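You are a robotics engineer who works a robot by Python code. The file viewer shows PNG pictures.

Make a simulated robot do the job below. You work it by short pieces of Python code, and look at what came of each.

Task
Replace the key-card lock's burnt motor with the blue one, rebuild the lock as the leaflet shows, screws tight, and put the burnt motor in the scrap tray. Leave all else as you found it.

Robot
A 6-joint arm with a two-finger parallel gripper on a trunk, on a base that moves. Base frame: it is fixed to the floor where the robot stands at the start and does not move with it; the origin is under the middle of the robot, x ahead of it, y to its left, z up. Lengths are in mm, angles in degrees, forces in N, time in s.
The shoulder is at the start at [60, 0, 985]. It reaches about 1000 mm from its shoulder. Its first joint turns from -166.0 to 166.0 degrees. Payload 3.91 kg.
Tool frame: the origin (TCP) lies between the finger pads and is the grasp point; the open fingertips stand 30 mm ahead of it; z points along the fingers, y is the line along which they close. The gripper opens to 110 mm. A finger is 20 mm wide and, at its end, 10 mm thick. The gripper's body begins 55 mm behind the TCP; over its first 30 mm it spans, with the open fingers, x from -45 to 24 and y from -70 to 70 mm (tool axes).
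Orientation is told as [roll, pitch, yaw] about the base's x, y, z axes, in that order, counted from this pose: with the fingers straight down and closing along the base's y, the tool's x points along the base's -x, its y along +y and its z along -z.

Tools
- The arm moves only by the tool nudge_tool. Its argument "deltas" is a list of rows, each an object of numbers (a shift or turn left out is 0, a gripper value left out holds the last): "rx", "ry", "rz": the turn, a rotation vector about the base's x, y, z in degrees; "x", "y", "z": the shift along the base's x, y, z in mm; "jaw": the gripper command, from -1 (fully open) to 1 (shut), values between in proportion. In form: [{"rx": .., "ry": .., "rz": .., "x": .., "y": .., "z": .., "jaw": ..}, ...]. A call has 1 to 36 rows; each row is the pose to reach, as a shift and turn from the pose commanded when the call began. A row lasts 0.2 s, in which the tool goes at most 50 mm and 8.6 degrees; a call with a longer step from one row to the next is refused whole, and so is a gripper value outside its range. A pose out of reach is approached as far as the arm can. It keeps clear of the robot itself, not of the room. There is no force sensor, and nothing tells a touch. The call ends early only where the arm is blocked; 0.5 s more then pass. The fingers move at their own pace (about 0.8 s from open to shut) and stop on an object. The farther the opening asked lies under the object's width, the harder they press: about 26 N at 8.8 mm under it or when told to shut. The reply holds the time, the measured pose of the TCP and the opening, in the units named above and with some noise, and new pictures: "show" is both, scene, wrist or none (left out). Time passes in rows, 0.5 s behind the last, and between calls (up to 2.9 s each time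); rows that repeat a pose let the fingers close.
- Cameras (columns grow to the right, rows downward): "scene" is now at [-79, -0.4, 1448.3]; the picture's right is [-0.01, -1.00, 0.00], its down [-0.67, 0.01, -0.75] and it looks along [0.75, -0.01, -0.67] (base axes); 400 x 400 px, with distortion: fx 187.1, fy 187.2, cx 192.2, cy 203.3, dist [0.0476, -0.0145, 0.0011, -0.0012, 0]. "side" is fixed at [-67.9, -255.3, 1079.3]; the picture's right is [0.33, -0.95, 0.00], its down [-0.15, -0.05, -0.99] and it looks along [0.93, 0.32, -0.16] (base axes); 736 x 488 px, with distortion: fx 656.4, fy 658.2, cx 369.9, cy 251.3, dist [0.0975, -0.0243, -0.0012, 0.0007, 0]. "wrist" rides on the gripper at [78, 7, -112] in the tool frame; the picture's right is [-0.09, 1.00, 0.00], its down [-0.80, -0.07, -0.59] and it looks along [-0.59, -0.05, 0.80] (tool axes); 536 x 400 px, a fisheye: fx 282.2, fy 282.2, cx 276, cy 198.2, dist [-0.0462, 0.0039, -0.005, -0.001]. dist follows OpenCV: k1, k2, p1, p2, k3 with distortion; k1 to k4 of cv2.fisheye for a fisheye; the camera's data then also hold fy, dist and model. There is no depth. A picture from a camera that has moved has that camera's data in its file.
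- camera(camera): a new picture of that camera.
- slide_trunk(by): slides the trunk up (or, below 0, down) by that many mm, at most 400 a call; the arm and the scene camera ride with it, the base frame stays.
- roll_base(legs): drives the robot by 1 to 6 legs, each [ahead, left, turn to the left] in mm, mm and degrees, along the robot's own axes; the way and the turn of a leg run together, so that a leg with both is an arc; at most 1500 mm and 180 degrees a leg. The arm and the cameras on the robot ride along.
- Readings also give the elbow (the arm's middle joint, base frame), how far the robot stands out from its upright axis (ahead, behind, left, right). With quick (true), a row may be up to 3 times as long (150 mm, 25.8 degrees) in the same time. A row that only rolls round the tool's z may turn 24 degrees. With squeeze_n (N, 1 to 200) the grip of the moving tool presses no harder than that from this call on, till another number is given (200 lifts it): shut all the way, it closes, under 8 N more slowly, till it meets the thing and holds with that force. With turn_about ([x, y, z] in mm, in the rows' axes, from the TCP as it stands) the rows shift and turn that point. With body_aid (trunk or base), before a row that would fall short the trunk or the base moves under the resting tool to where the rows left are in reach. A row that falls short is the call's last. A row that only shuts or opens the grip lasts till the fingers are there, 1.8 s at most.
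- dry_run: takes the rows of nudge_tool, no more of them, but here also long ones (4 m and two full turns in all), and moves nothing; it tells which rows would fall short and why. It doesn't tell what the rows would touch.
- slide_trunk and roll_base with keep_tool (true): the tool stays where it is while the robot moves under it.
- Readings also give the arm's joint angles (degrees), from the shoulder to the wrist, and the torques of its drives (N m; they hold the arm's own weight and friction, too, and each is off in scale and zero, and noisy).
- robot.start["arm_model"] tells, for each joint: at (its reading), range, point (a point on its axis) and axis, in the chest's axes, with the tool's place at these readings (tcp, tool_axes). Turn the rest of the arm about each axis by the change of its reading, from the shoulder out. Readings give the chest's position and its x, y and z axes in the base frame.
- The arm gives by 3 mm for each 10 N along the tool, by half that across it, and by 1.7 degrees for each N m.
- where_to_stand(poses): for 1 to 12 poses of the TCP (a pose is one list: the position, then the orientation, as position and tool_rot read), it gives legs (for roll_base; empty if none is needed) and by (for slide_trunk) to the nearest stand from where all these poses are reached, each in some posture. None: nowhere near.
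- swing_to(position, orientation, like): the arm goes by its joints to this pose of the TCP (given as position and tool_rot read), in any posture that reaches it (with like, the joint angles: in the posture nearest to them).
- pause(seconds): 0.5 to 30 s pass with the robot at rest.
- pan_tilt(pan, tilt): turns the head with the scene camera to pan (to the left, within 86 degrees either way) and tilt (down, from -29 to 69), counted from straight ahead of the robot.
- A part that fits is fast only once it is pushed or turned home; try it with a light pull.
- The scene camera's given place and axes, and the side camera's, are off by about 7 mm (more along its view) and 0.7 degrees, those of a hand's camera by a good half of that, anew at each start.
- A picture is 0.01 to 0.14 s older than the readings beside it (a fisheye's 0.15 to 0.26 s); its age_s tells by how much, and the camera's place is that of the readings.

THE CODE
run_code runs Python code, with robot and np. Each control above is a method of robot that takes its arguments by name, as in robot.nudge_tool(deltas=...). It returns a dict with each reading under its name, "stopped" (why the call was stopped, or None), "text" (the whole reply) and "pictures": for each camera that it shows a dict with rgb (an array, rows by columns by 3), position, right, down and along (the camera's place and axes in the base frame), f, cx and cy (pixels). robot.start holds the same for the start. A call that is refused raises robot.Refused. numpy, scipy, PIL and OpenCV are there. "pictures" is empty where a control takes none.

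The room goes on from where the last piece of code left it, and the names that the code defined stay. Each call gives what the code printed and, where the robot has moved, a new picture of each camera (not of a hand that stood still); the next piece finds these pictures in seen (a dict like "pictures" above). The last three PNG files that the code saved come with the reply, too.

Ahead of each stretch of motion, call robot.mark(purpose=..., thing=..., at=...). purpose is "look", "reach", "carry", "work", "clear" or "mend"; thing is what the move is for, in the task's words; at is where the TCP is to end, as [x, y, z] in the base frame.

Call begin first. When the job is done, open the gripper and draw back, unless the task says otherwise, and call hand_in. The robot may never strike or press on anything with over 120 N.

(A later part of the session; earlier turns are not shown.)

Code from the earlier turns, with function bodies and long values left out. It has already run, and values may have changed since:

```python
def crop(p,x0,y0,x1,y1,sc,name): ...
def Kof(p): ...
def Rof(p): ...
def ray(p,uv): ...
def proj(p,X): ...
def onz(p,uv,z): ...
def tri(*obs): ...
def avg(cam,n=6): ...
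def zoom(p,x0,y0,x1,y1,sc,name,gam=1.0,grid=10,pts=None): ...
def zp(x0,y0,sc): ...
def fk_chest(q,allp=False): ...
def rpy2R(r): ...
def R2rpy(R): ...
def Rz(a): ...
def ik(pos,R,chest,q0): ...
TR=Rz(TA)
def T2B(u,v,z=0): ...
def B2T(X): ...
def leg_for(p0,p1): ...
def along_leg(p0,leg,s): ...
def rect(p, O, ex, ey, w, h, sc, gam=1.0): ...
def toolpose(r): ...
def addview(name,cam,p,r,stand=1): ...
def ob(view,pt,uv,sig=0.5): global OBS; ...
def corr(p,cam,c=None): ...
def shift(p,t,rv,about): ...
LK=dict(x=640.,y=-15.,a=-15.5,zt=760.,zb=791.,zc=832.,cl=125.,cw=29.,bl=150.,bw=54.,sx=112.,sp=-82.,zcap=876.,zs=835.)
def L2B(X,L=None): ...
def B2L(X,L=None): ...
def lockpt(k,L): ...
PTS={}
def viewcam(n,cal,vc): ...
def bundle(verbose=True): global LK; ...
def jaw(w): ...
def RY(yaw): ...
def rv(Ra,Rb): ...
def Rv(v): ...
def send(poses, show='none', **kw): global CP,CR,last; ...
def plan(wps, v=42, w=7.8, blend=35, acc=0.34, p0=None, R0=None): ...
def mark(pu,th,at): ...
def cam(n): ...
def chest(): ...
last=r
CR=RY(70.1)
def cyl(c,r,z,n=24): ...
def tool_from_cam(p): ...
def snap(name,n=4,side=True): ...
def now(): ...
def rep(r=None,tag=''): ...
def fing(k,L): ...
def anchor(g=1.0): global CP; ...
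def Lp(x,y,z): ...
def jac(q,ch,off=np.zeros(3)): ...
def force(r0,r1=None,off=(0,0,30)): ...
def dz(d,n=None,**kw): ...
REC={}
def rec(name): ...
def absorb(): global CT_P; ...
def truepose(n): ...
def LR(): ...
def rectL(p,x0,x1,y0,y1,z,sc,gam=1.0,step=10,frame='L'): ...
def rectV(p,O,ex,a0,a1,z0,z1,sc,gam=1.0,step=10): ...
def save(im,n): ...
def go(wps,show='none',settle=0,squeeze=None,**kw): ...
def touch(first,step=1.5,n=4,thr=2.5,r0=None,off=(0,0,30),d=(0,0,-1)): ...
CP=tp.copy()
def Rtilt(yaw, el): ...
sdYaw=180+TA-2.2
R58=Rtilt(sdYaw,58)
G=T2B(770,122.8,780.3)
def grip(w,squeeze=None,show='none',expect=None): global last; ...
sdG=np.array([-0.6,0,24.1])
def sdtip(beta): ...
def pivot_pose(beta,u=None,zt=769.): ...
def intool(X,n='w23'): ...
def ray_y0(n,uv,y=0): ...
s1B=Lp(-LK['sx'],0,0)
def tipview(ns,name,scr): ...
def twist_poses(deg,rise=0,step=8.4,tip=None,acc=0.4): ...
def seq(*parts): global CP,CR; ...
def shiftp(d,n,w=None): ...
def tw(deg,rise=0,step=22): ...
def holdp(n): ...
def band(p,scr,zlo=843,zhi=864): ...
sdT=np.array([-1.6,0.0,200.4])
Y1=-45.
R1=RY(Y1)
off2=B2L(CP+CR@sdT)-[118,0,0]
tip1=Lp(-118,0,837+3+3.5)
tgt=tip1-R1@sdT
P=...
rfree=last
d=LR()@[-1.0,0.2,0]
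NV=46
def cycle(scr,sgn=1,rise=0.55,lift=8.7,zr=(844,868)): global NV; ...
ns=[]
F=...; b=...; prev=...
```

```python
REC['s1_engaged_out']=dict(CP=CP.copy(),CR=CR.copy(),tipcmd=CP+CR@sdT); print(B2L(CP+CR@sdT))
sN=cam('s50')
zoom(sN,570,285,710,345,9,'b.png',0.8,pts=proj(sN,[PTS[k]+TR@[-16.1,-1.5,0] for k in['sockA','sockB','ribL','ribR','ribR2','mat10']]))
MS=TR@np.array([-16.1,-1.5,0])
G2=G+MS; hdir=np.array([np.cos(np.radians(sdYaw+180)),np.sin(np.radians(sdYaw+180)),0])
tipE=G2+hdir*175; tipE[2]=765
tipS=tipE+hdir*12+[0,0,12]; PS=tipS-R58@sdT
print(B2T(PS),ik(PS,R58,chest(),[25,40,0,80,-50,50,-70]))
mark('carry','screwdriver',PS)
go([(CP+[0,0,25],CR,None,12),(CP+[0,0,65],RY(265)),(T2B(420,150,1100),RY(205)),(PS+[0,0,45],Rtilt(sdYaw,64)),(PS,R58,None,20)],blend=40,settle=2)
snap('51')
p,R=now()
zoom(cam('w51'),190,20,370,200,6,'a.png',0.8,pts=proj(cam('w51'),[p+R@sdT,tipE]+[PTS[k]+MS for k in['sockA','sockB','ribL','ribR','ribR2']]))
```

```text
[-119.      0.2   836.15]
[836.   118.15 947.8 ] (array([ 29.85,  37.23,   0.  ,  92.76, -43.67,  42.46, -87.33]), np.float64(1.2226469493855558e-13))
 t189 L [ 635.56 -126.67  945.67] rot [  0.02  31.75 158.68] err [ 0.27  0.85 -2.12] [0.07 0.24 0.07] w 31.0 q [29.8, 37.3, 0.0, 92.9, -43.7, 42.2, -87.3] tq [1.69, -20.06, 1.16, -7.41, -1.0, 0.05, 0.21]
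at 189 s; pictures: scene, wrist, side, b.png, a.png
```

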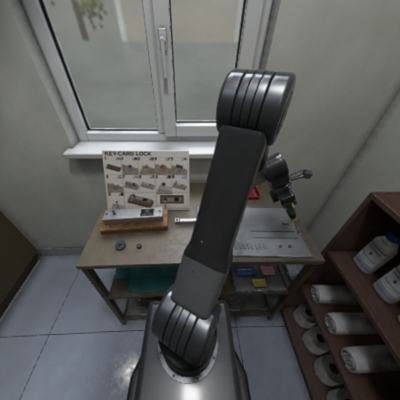

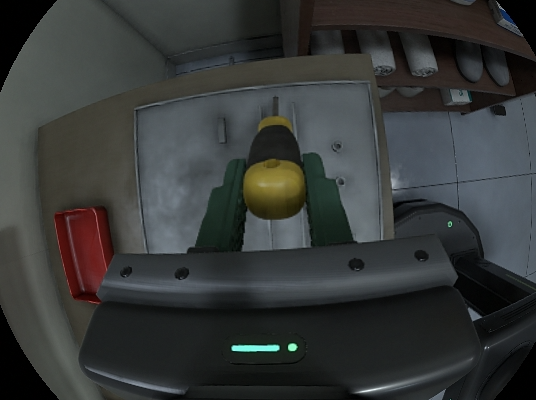

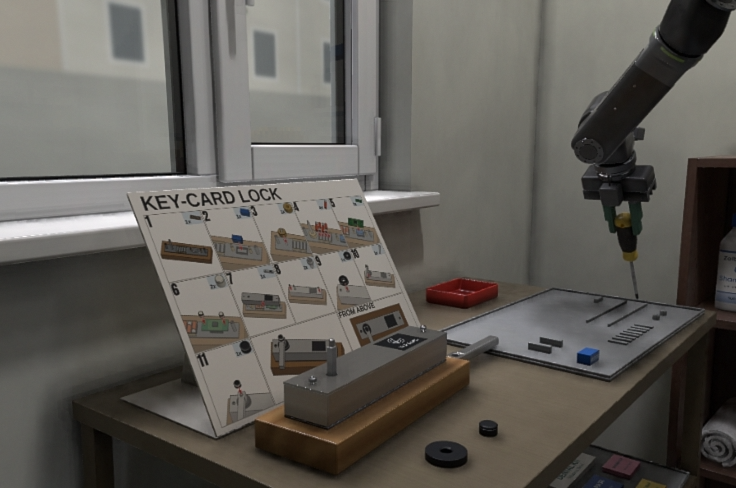

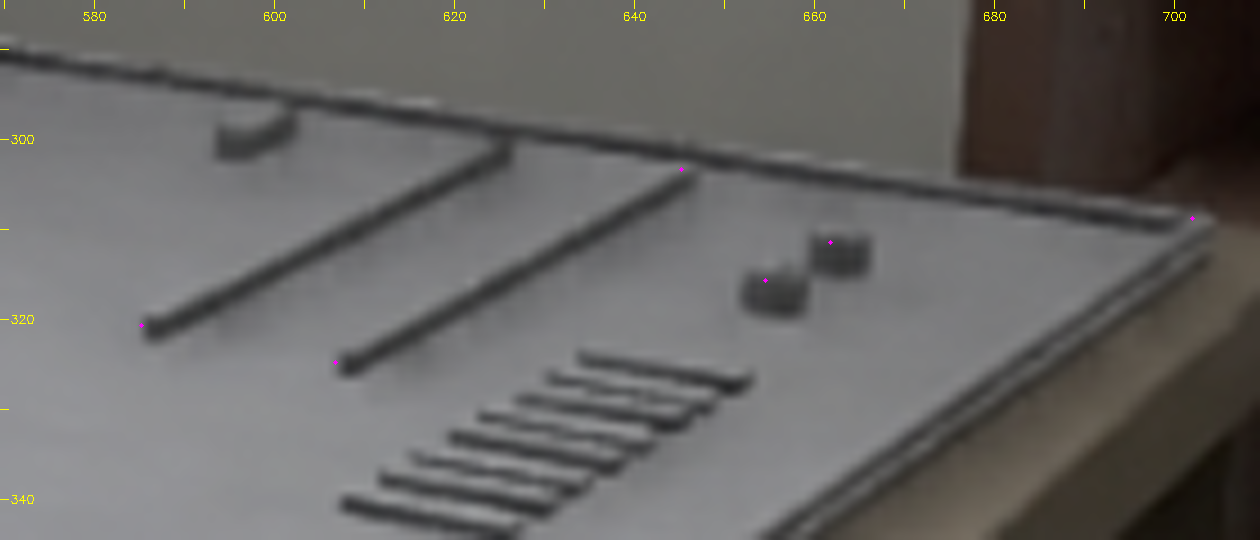

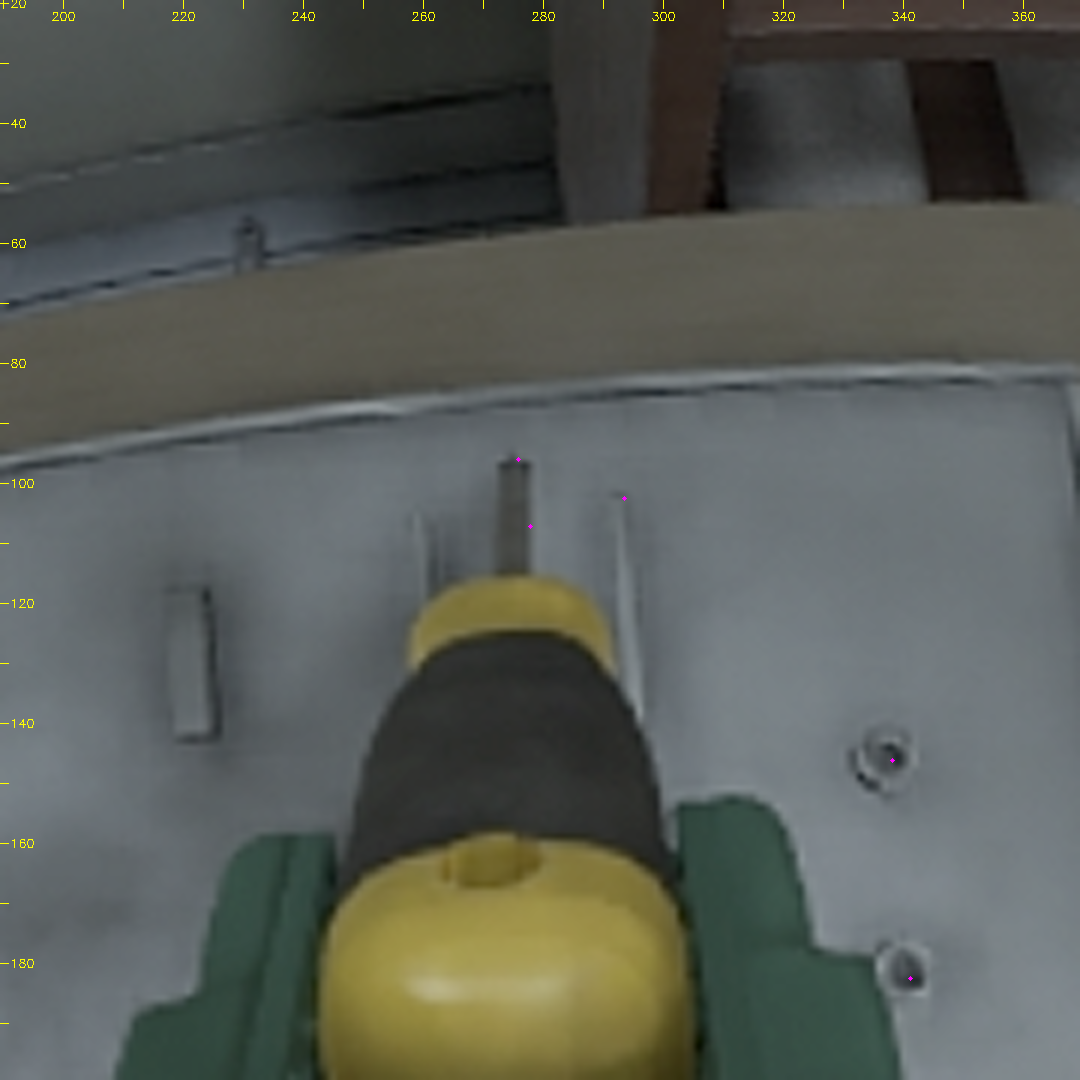

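```python
anchor(); Ls=176.3
def laypose(g,drag):
    t=tipE+hdir*drag; Gp=t-hdir*Ls*np.cos(np.radians(g))+[0,0,Ls*np.sin(np.radians(g))]
    return Gp-R58@sdG
gs=np.linspace(58,8,11); dr=12*((gs-8)/50)**2
wps=[(laypose(g,d),R58,None,9 if i==0 else 15) for i,(g,d) in enumerate(zip(gs,dr))]
mark('carry','screwdriver',G2-R58@sdG)
go(wps,blend=4,settle=2,squeeze=8)
snap('52')
p,R=now()
zoom(cam('w52'),190,0,370,240,4,'a.png',0.8,pts=proj(cam('w52'),[PTS[k]+MS for k in['sockA','sockB','ribL','ribR','ribR2']]))
zoom(cam('s52'),560,260,680,340,9,'b.png',0.8); print(B2T(p+R@sdG))
```

```text
t193 L [ 541.95 -116.23  810.28] rot [  0.39  32.17 158.98] err [ 0.26  1.3  -0.01] [-0.37 -0.04  0.18] w 31.4 q [22.3, 48.4, 0.0, 107.1, -70.2, 32.0, -47.4] tq [2.05, -20.62, 1.34, -4.33, -0.2, 0.14, 0.14]
[754.19 122.51 789.56]
at 193 s; pictures: scene, wrist, side, a.png, b.png
```

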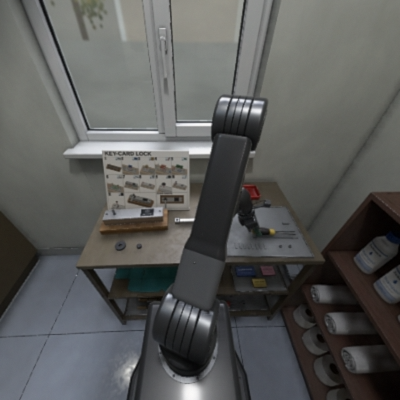

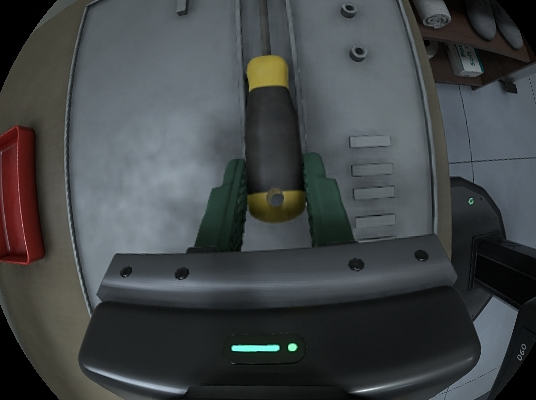

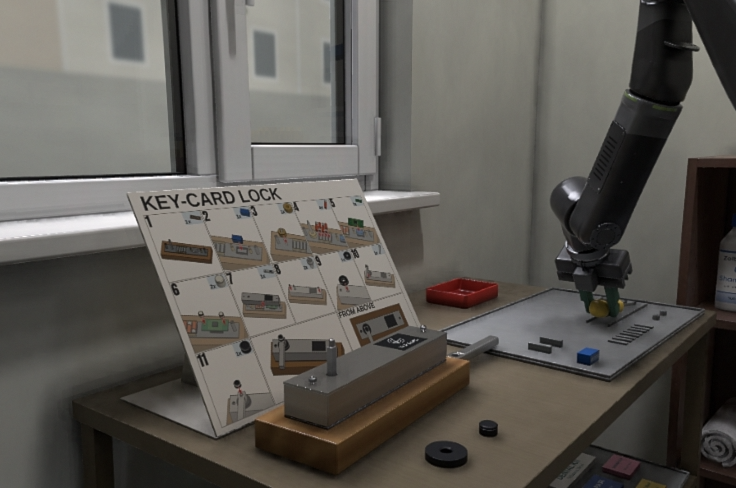

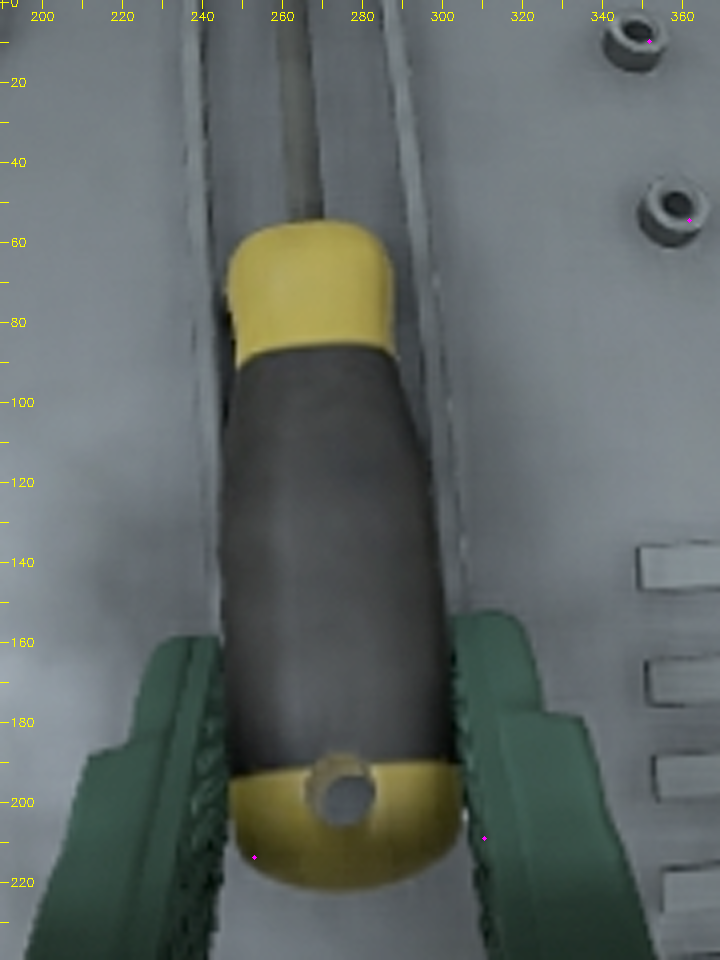

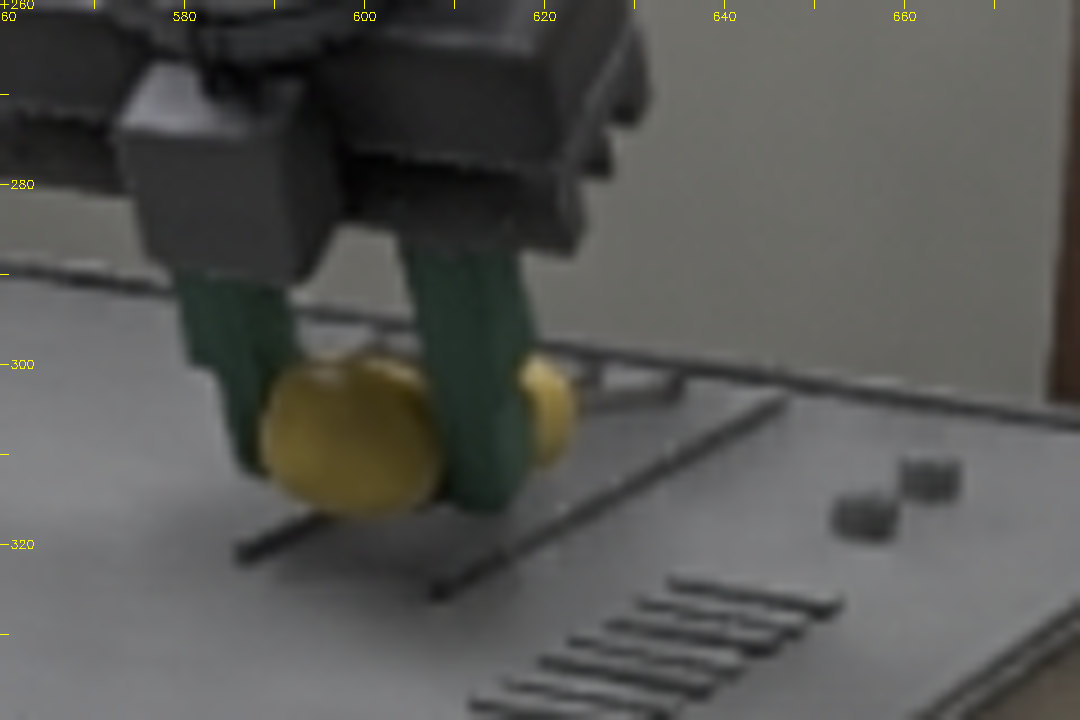

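```python
touch(8.0,1.2,2,thr=3.0,off=(0,0,24)); rep()
snap('53'); rec('sd_down')
mark('clear','screwdriver',CP+[0,0,60])
grip(46,200)
snap('54')
save(np.hstack([zoom(cam(n),210,0,340,240,4,'a.png',0.8) for n in['w53','w54']]),'a.png')
```

```text
z 803.1 cmd 802.3 F [0.53 0.6  0.  ]
  z 802.1 cmd 801.1 F [-0.93  0.61  4.52]
 t194 L [ 542.12 -117.21  802.1 ] rot [  0.18  32.15 158.8 ] err [0.16 0.31 1.01] [-0.2  -0.08  0.11] w 31.4 q [22.7, 49.4, 0.0, 107.2, -72.4, 31.4, -45.2] tq [2.48, -18.31, 1.05, -3.38, -0.12, 0.0, 0.2]
 t194 L [ 542.33 -119.03  801.9 ] rot [  0.08  32.26 158.69] err [-0.11 -1.5   0.81] [-0.16 -0.22  0.05] w 45.4 q [22.7, 49.4, 0.0, 107.4, -72.5, 31.4, -45.0] tq [1.59, -18.77, 0.94, -3.9, -0.19, -0.03, 0.14]
at 195 s; pictures: scene, wrist, side, a.png
```

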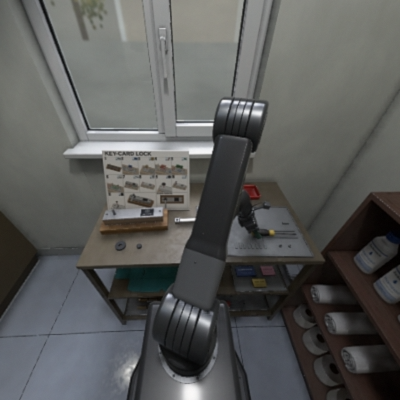

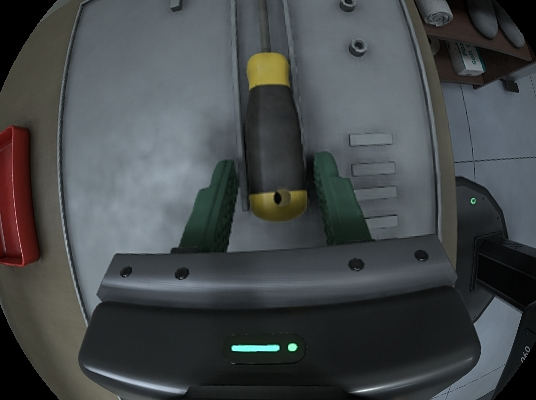

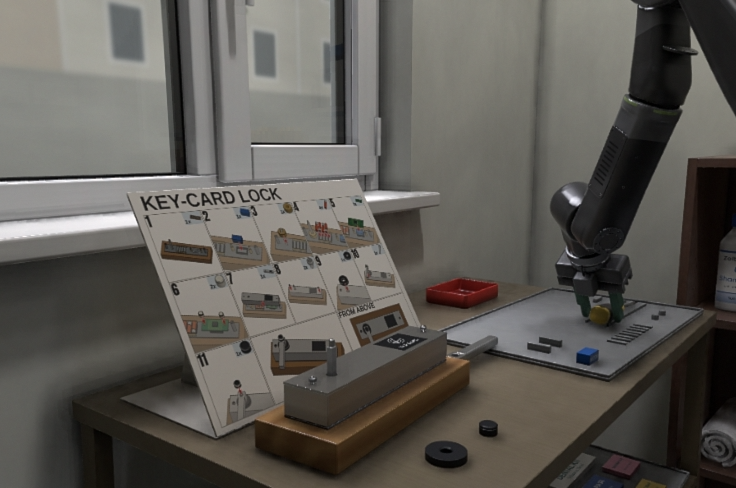

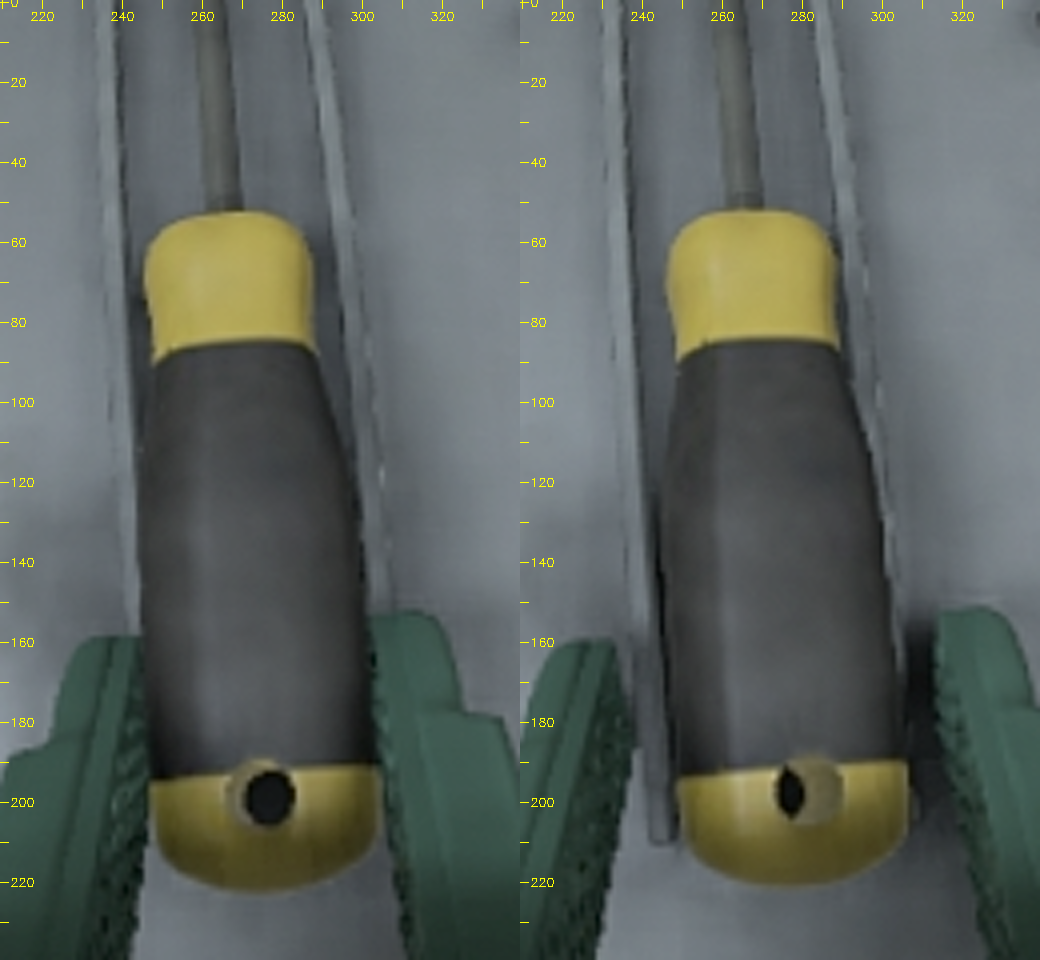

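```python
YL=LK['a']+90; YX=YL+90; YN=YL-90
tgt=Lp(-15,0,872)
mark('reach','lock cover',tgt)
go([(CP-CR[:,2]*35+[0,0,15],CR,46,25),(T2B(660,140,915),Rtilt(130,80),60),(T2B(440,185,945),RY(60),76),(Lp(-5,0,915),RY(YN+3),76),(tgt,RY(YN),76,20)],blend=35,settle=2)
snap('55')
X=[lockpt(k,LK) for k in['cov00','cov01','blk00','blk01','s1']]+[PTS['pin'],PTS['pad00'],PTS['pad01']]+[Lp(x,y,zz) for x in(-90,-60,-30,0,30) for y,zz in[(29.6,832.1),(-29.6,832.1),(54.2,792.1),(-54.2,792.1)]]
zoom(cam('w55'),150,0,400,245,4,'a.png',0.9,pts=proj(cam('w55'),X))
zoom(cam('s55'),270,310,470,440,6,'b.png',0.7)
```

```text
t202 L [-15.36  -0.57 869.52] rot [ -0.34   0.02 -15.07] err [-0.5  -0.46 -2.48] [-0.32  0.11  0.22] w 75.5 q [-35.8, 45.4, 0.0, 79.1, 0.2, 55.7, 120.9] tq [1.96, -22.9, 1.08, -7.18, -0.72, -0.17, 0.14]
at 202 s; pictures: scene, wrist, side, a.png, b.png
```

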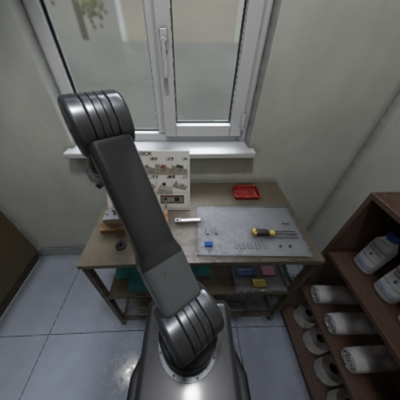

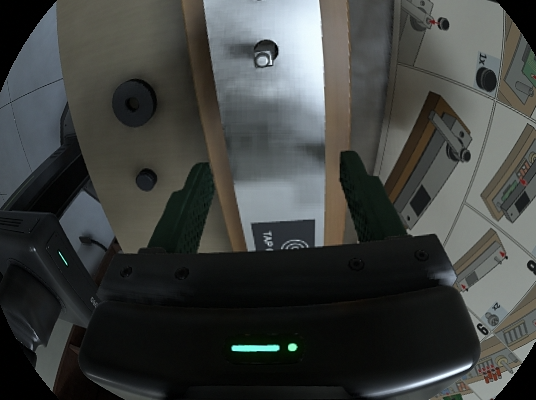

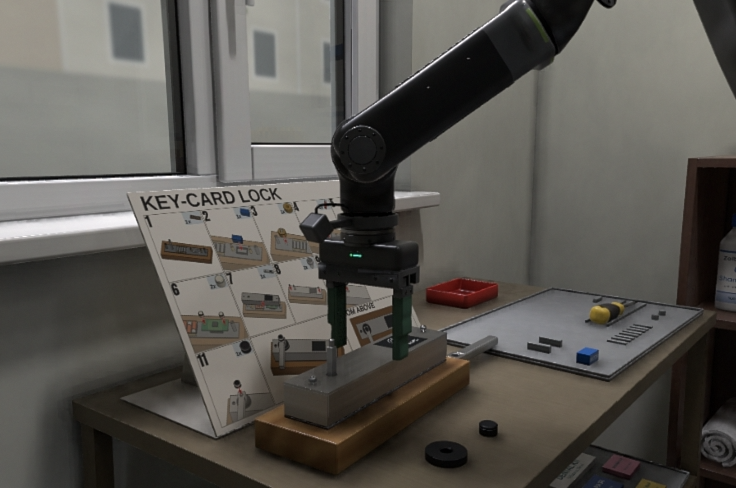

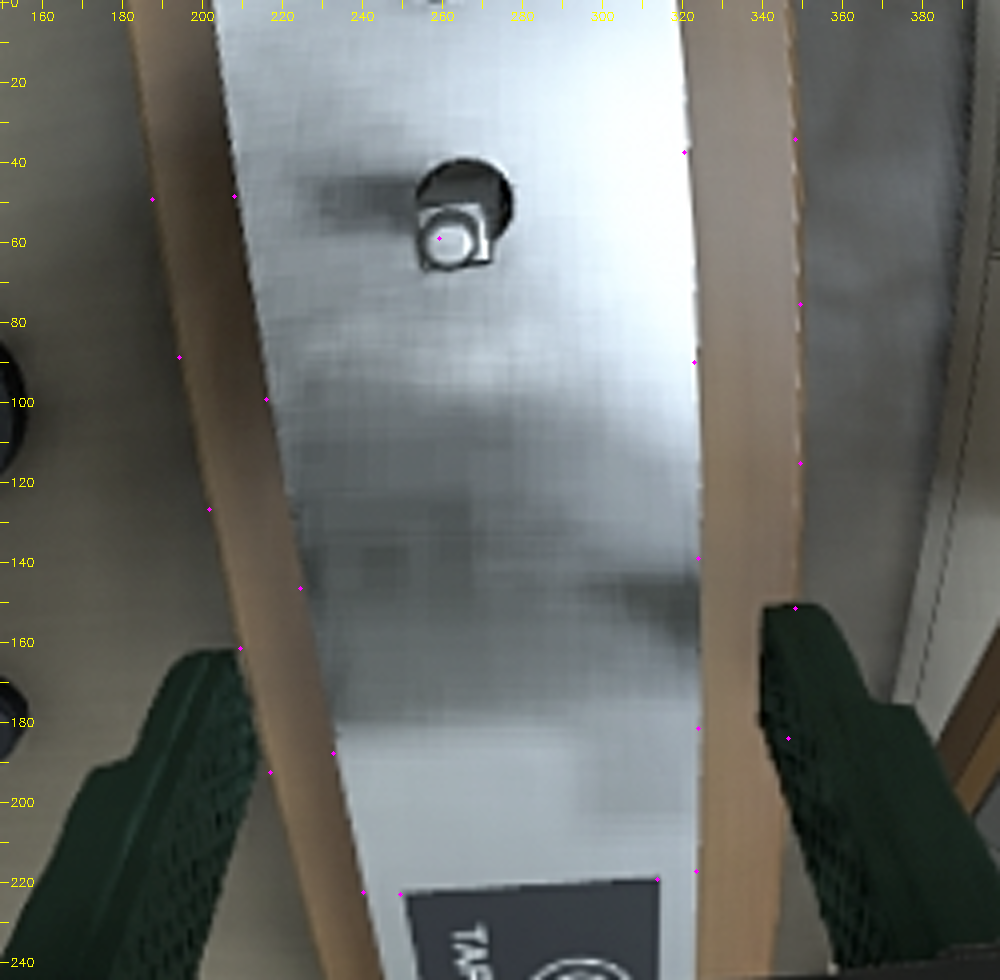

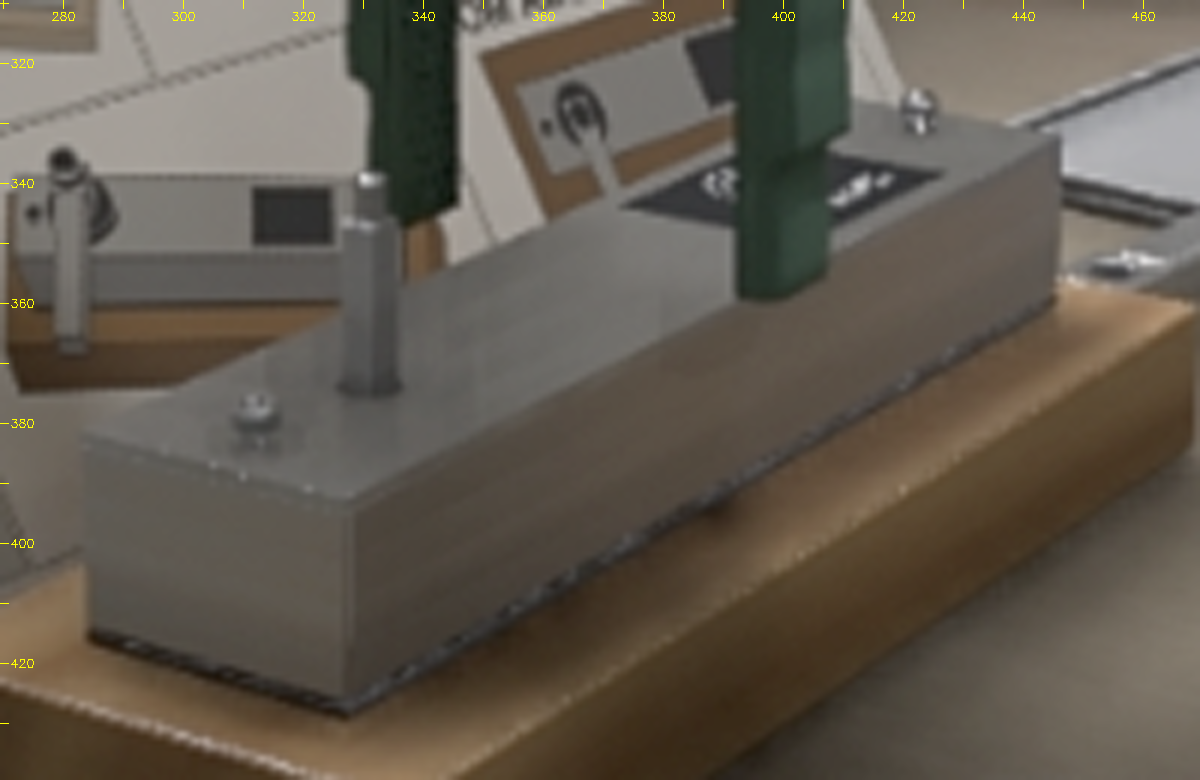

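```python
sideCover=avg('side',12)
anchor()
tgt=Lp(-15,-0.1,837.5)
mark('reach','lock cover',tgt)
go([(tgt,RY(YN-0.15),70,12)])
grip(0,200,expect=59)
snap('56',8); rec('cover_seat')
mark('work','lock cover',CP+[0,0,50]); r0=last
dz(3.5,1); 
if force(r0)[2]>-9: dz(5,2); 
send([(CP,CR,None)]); print(force(r0))
snap('57',8)
save(np.vstack([zoom(cam(n),270,310,470,440,6,'b.png',0.7) for n in['s56','s57']]),'b.png')
save(np.hstack([zoom(cam(n),170,0,380,245,3,'a.png',0.9) for n in['w56','w57']]),'a.png')
```

```text
t203 L [-13.05  -1.   838.44] rot [ -0.06  -0.31 -15.59] err [ 1.64 -1.39  0.94] [-0.14 -0.28 -0.16] w 69.6 q [-35.8, 48.3, 0.0, 80.3, -0.2, 51.5, 121.6] tq [2.26, -23.76, 0.88, -6.21, -0.76, -0.15, 0.21]
 t204 L [-13.98  -1.18 838.73] rot [ -0.12   0.13 -15.56] err [ 0.7  -1.31  1.23] [-0.08  0.16 -0.12] w 58.6 q [-35.7, 48.2, 0.0, 80.2, 0.3, 51.6, 121.1] tq [2.23, -22.23, 1.28, -6.36, -0.65, 0.19, 0.17]
 t204 L [-14.35  -1.65 841.01] rot [ -0.11   0.23 -15.57] err [ 0.22 -1.67  0.01] [-0.05  0.25 -0.13] w 58.7 q [-35.7, 47.9, 0.0, 80.2, 0.3, 51.9, 121.1] tq [2.01, -23.93, 1.26, -6.54, -0.89, 0.25, 0.18]
   dF [-0.12  0.56 -3.17]
 t205 L [-13.76  -1.95 846.59] rot [ -0.31   0.11 -15.42] err [ 0.71 -2.11  0.59] [-0.27  0.19  0.02] w 58.7 q [-35.7, 47.5, 0.0, 80.1, 0.3, 52.5, 121.1] tq [1.92, -24.55, 1.03, -7.7, -0.82, 0.01, 0.23]
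   dF [ 0.73 -1.14 -0.9 ]
[ 0.45 -1.71 -2.27]
at 205 s; pictures: scene, wrist, side, b.png, a.png
```

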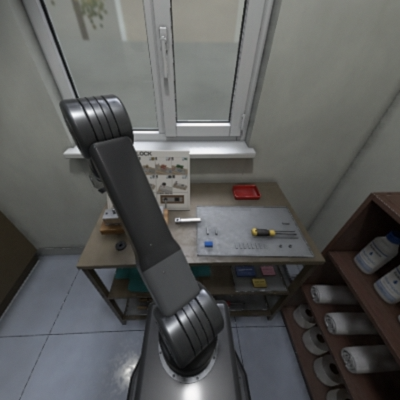

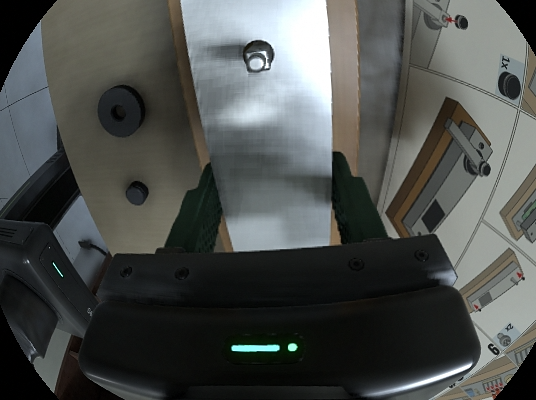

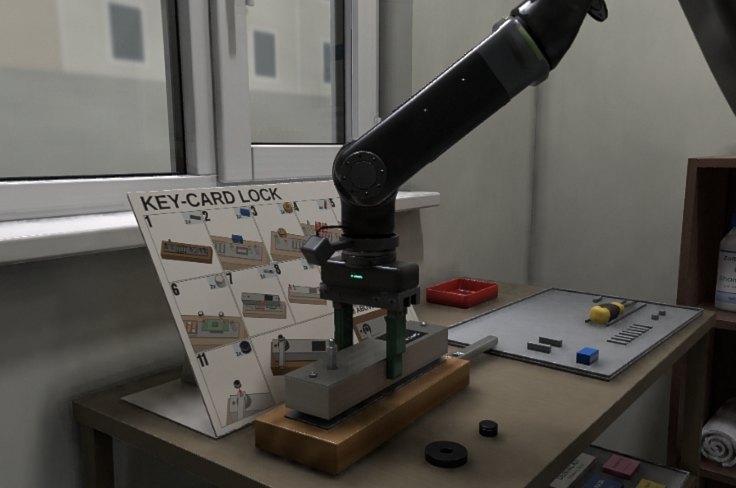

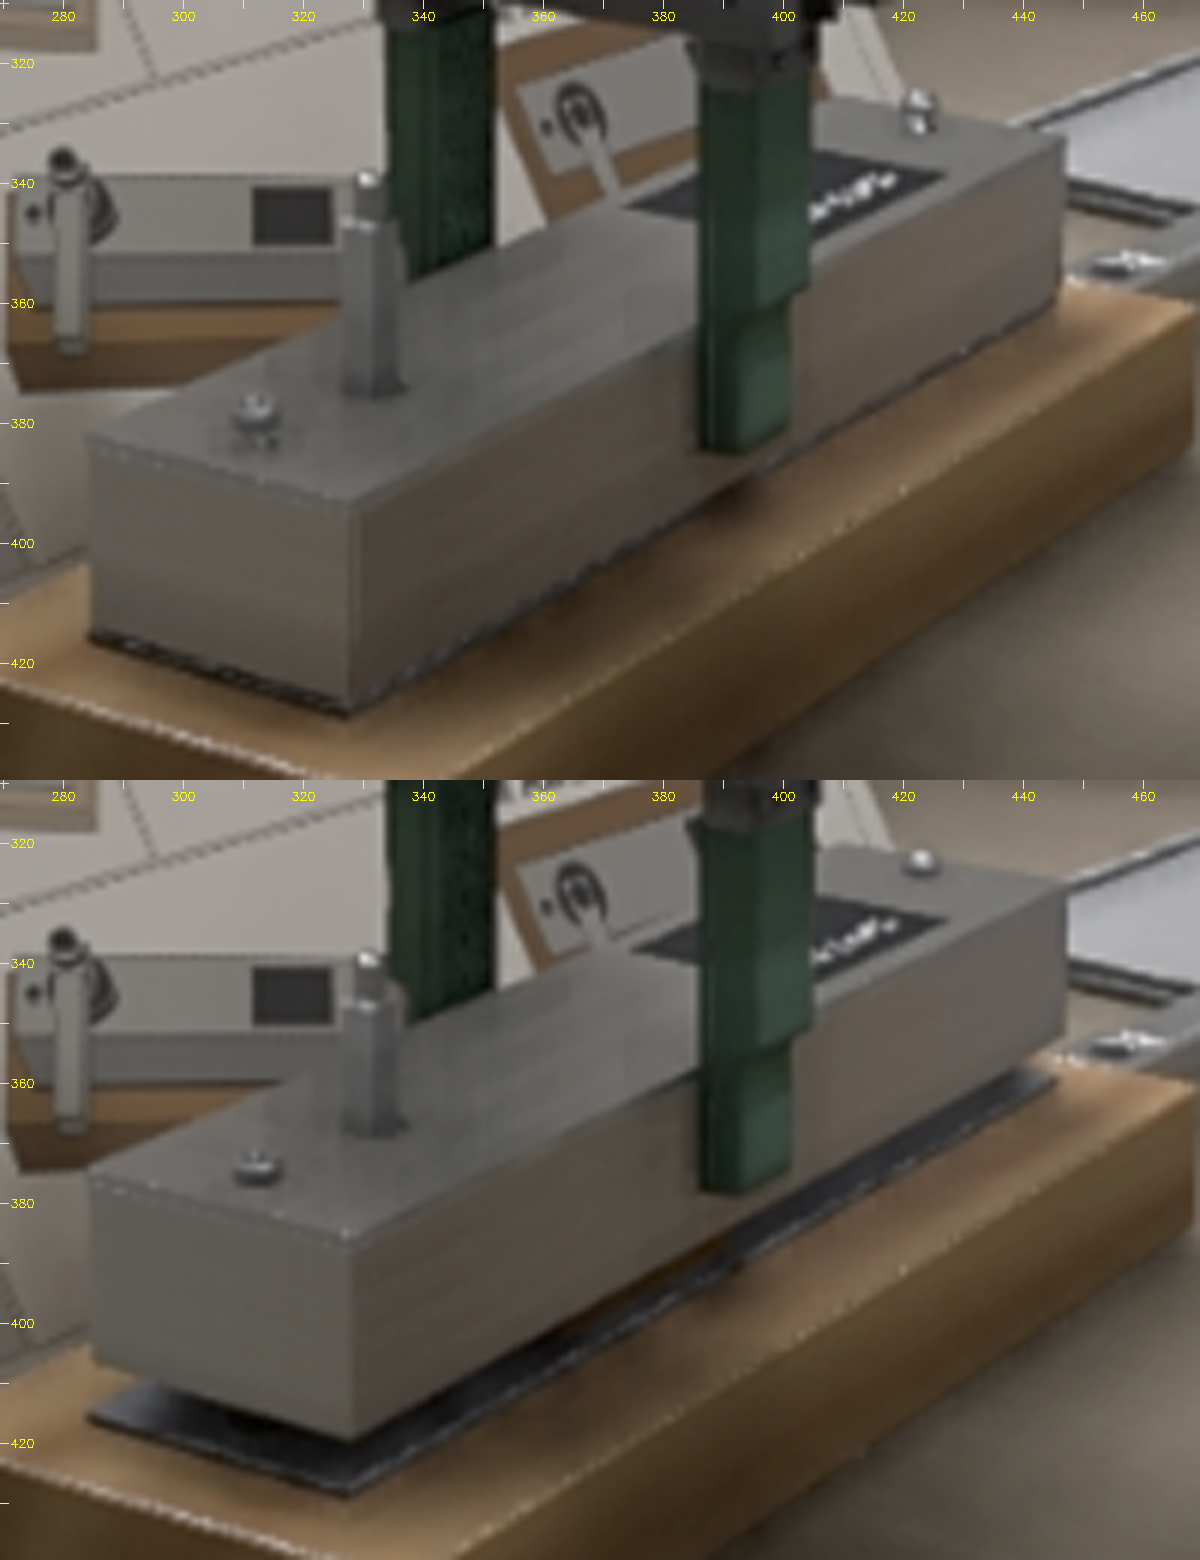

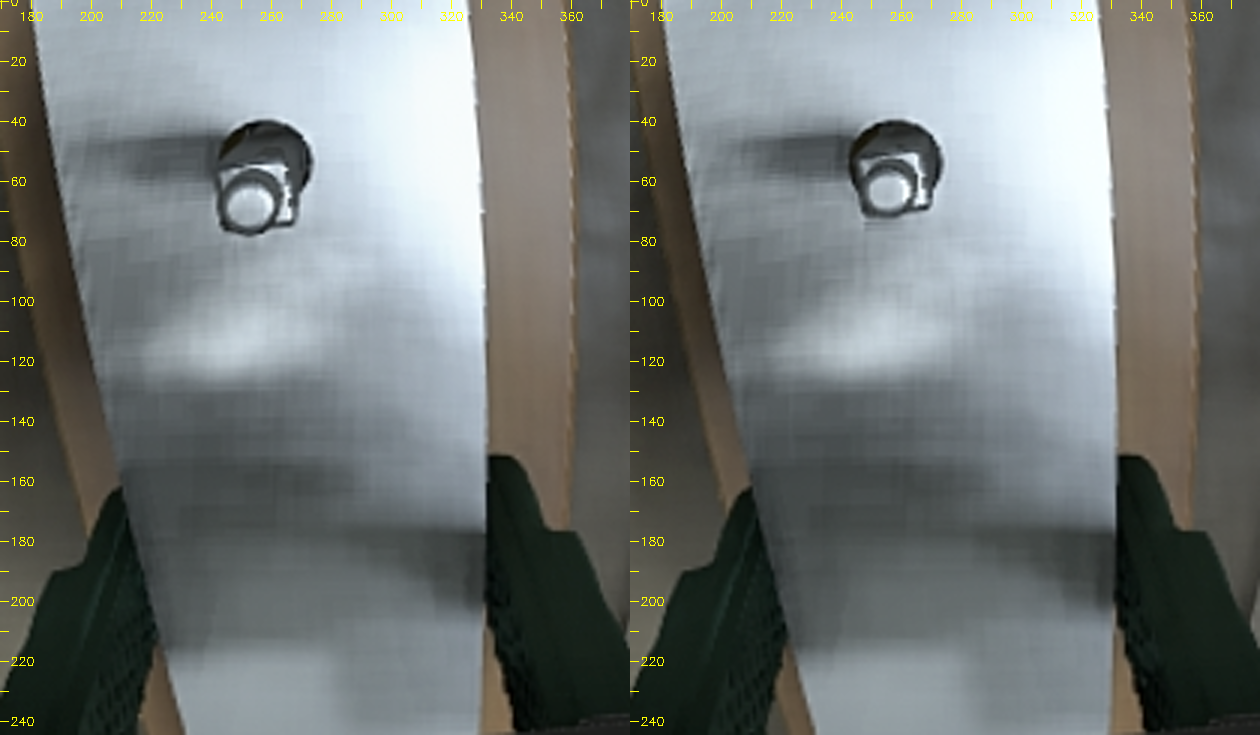

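```python
cY=-21.4; cP=T2B(675,238,809)
print(ik(cP,RY(cY),chest(),last['joint angles']))
mark('carry','lock cover',cP)
a0=CP+LR()@[-0.3,1.2,0]
go([(a0+[0,0,6],CR,None,10),(np.r_[a0[:2],928],CR,None,14),(np.r_[a0[:2],950],CR,None,25),(T2B(470,225,945),RY(-19),None,36),(np.r_[cP[:2],900],RY(cY),None,30),(cP+[0,0,5],RY(cY),None,22)],blend=20,settle=2,acc=0.25)
snap('58',6)
zoom(cam('s58'),440,240,640,370,6,'b.png',0.8)
zoom(cam('s58'),270,320,470,440,7,'a.png',0.7)
```

```text
(array([17.56, 53.59,  0.  , 75.49,  0.06, 50.9 , 73.9 ]), np.float64(1.972036762912567e-13))
 t213 L [483.08   3.64 817.01] rot [ -0.15   0.15 -21.63] err [0.17 0.62 3.01] [-0.08  0.2  -0.23] w 58.7 q [17.6, 52.8, 0.0, 75.2, 0.1, 52.1, 74.0] tq [1.64, -25.31, 1.14, -7.98, -0.96, 0.01, 0.23]
at 213 s; pictures: scene, wrist, side, b.png, a.png
```

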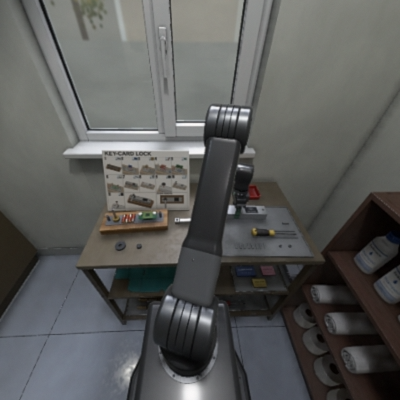

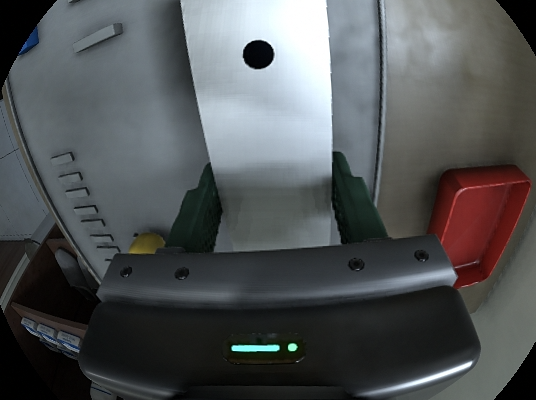

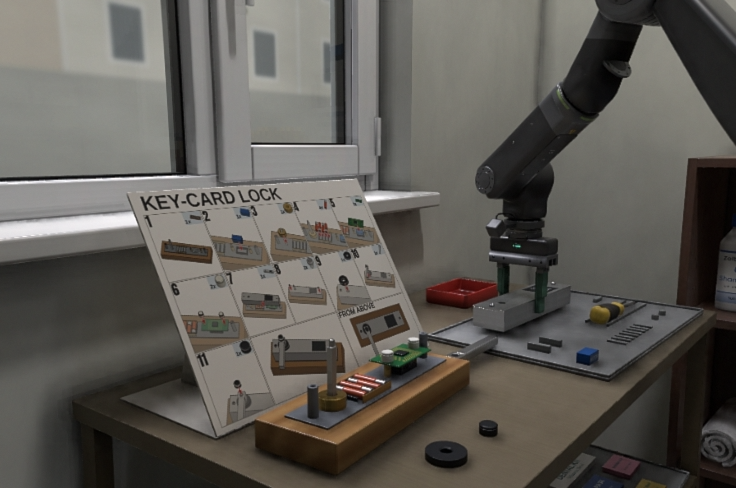

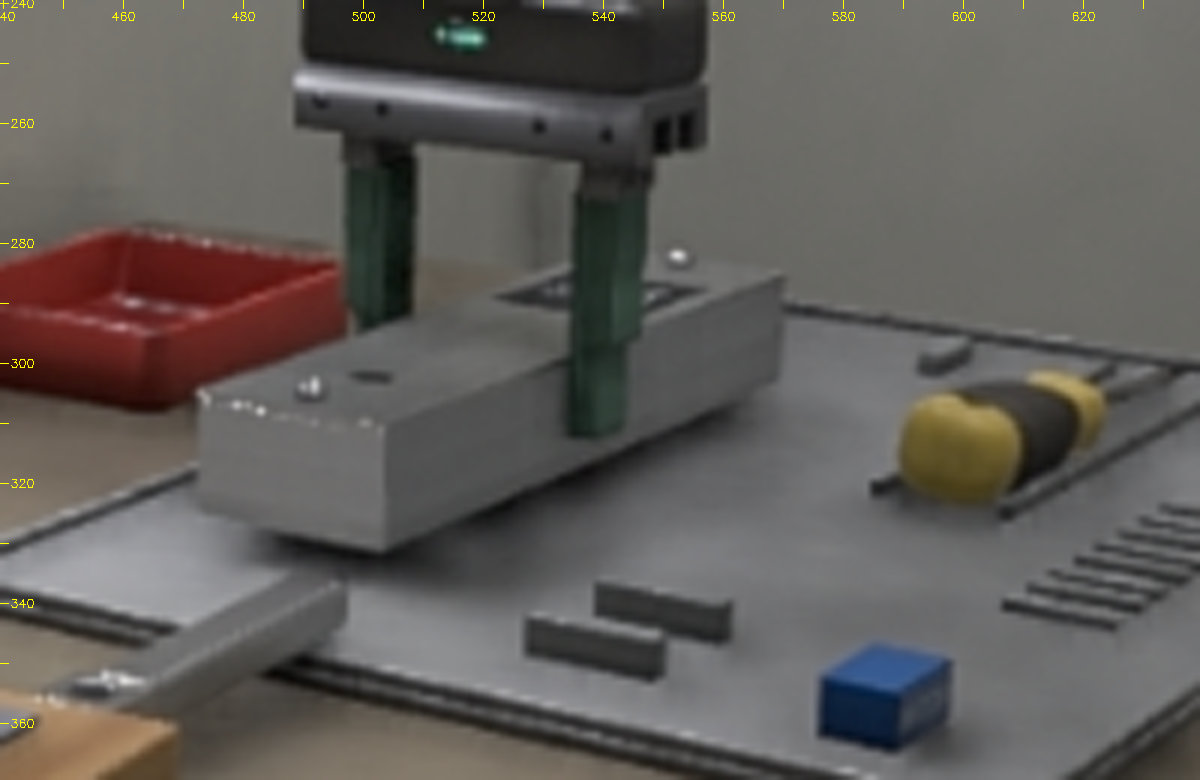

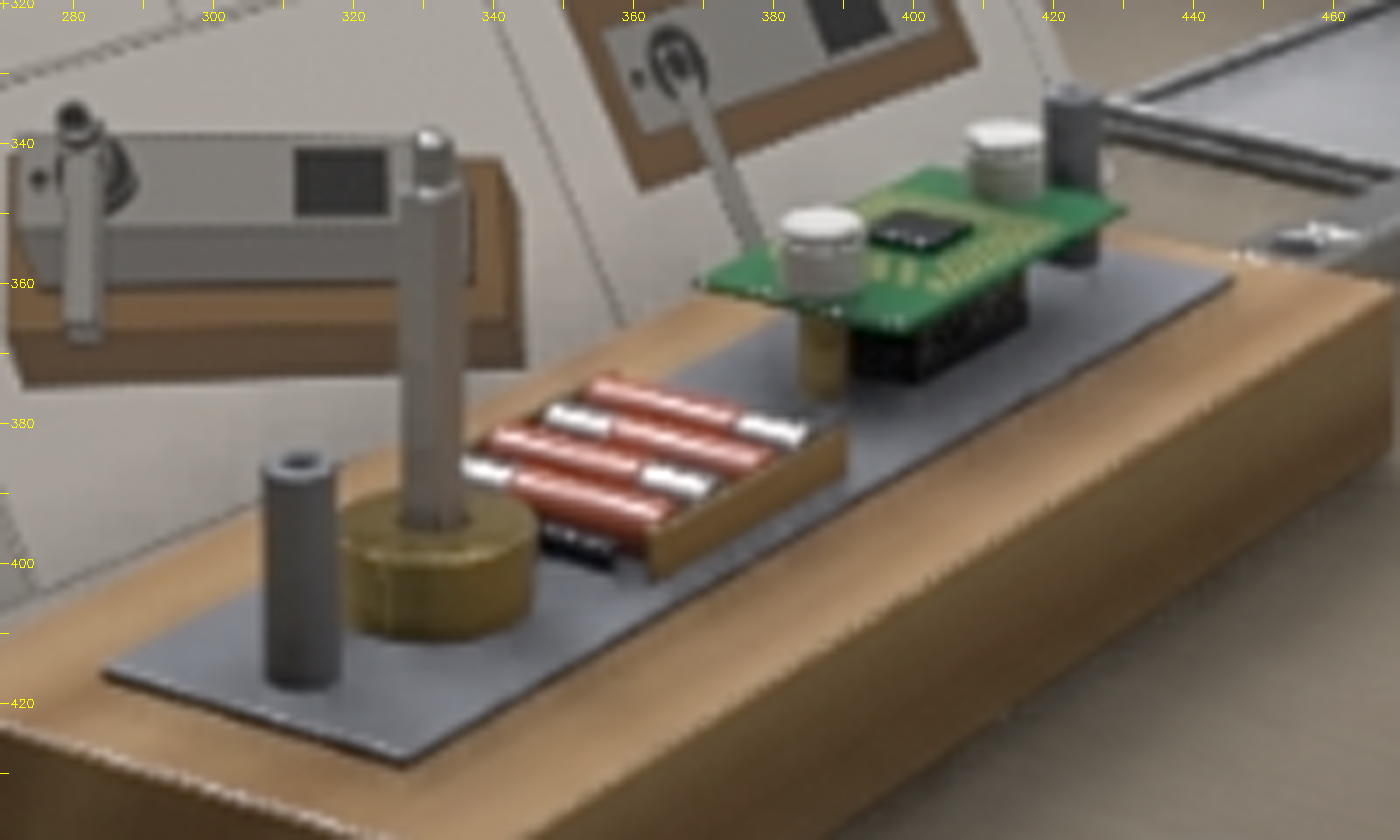

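```python
touch(7.0,1.5,4,thr=3.0); rep()
snap('59'); rec('cover_down')
sideOpen=avg('side',12)
z2=zp(270,320,7); c=cam('s58')
def onLy(c,uv,y=0):
    o=B2L(c['position']); d=ray(c,uv)@LR(); return o+d*(y-o[1])/d[1]
for k,uv in dict(capA=(823,220),capB=(1005,132),post1=(298,462),post2=(1072,91),studA=(824,396)).items(): print(k,onLy(c,z2(*uv)))
```

```text
z 810.5 cmd 807.0 F [-0.47  0.39  0.19]
  z 807.6 cmd 805.5 F [ 0.28  0.17 -0.51]
  z 806.5 cmd 804.0 F [ 0.49  0.06 -0.82]
  z 805.2 cmd 802.5 F [-0.6   0.5   4.72]
 t215 L [483.38   1.49 805.25] rot [ -0.33   0.15 -21.56] err [-0.1  -1.53  2.75] [-0.25  0.26 -0.16] w 58.7 q [17.6, 53.8, 0.0, 75.5, 0.0, 51.0, 74.0] tq [2.25, -23.14, 0.73, -5.79, -0.78, -0.29, 0.21]
capA [ 28.49   0.   828.53]
capB [ 92.48   0.   828.58]
post1 [-118.86    0.    830.46]
post2 [118.1    0.   830.33]
studA [ 29.08   0.   796.08]
at 215 s; pictures: scene, wrist, side
```

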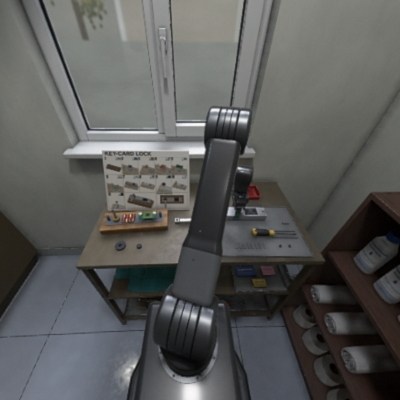

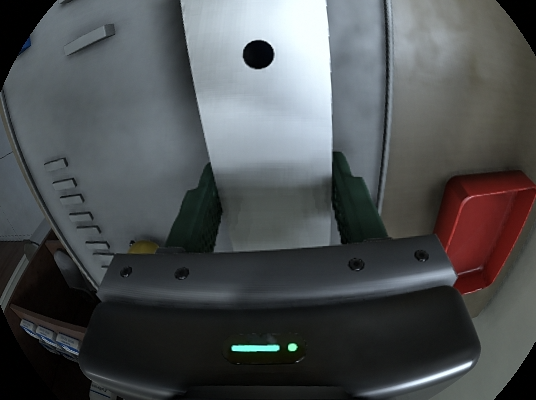

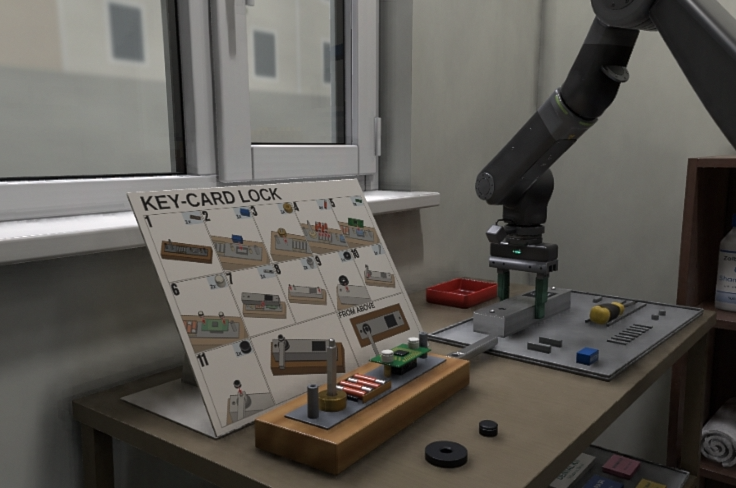

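```python
mark('clear','lock cover',CP+[0,0,60])
grip(74)
snap('60')
tgt=Lp(28.5,0,870)
mark('reach','board cap',tgt)
go([(np.r_[CP[:2],865],CR,74,25),(T2B(560,228,905),CR,50),(Lp(40,0,910),RY(YN),28),(tgt,RY(YN),28,18)],blend=30,settle=2)
snap('61',8)
zoom(cam('w61'),150,0,400,250,5,'a.png',0.8)
```

```text
t216 L [483.68   1.29 803.97] rot [  0.17   0.23 -21.51] err [ 0.14 -1.81  1.47] [ 0.24  0.15 -0.12] w 73.6 q [17.7, 53.8, 0.0, 75.8, 0.2, 50.2, 73.8] tq [1.79, -24.22, 0.95, -6.9, -0.68, -0.11, 0.16]
 t221 L [ 29.76  -0.65 872.05] rot [ -0.29   0.14 -15.48] err [ 1.05 -0.96  2.05] [-0.25  0.21 -0.19] w 27.6 q [-31.6, 43.6, 0.0, 82.4, 0.3, 54.1, 116.9] tq [2.33, -21.98, 1.13, -7.07, -0.73, -0.26, 0.13]
at 221 s; pictures: scene, wrist, side, a.png
```

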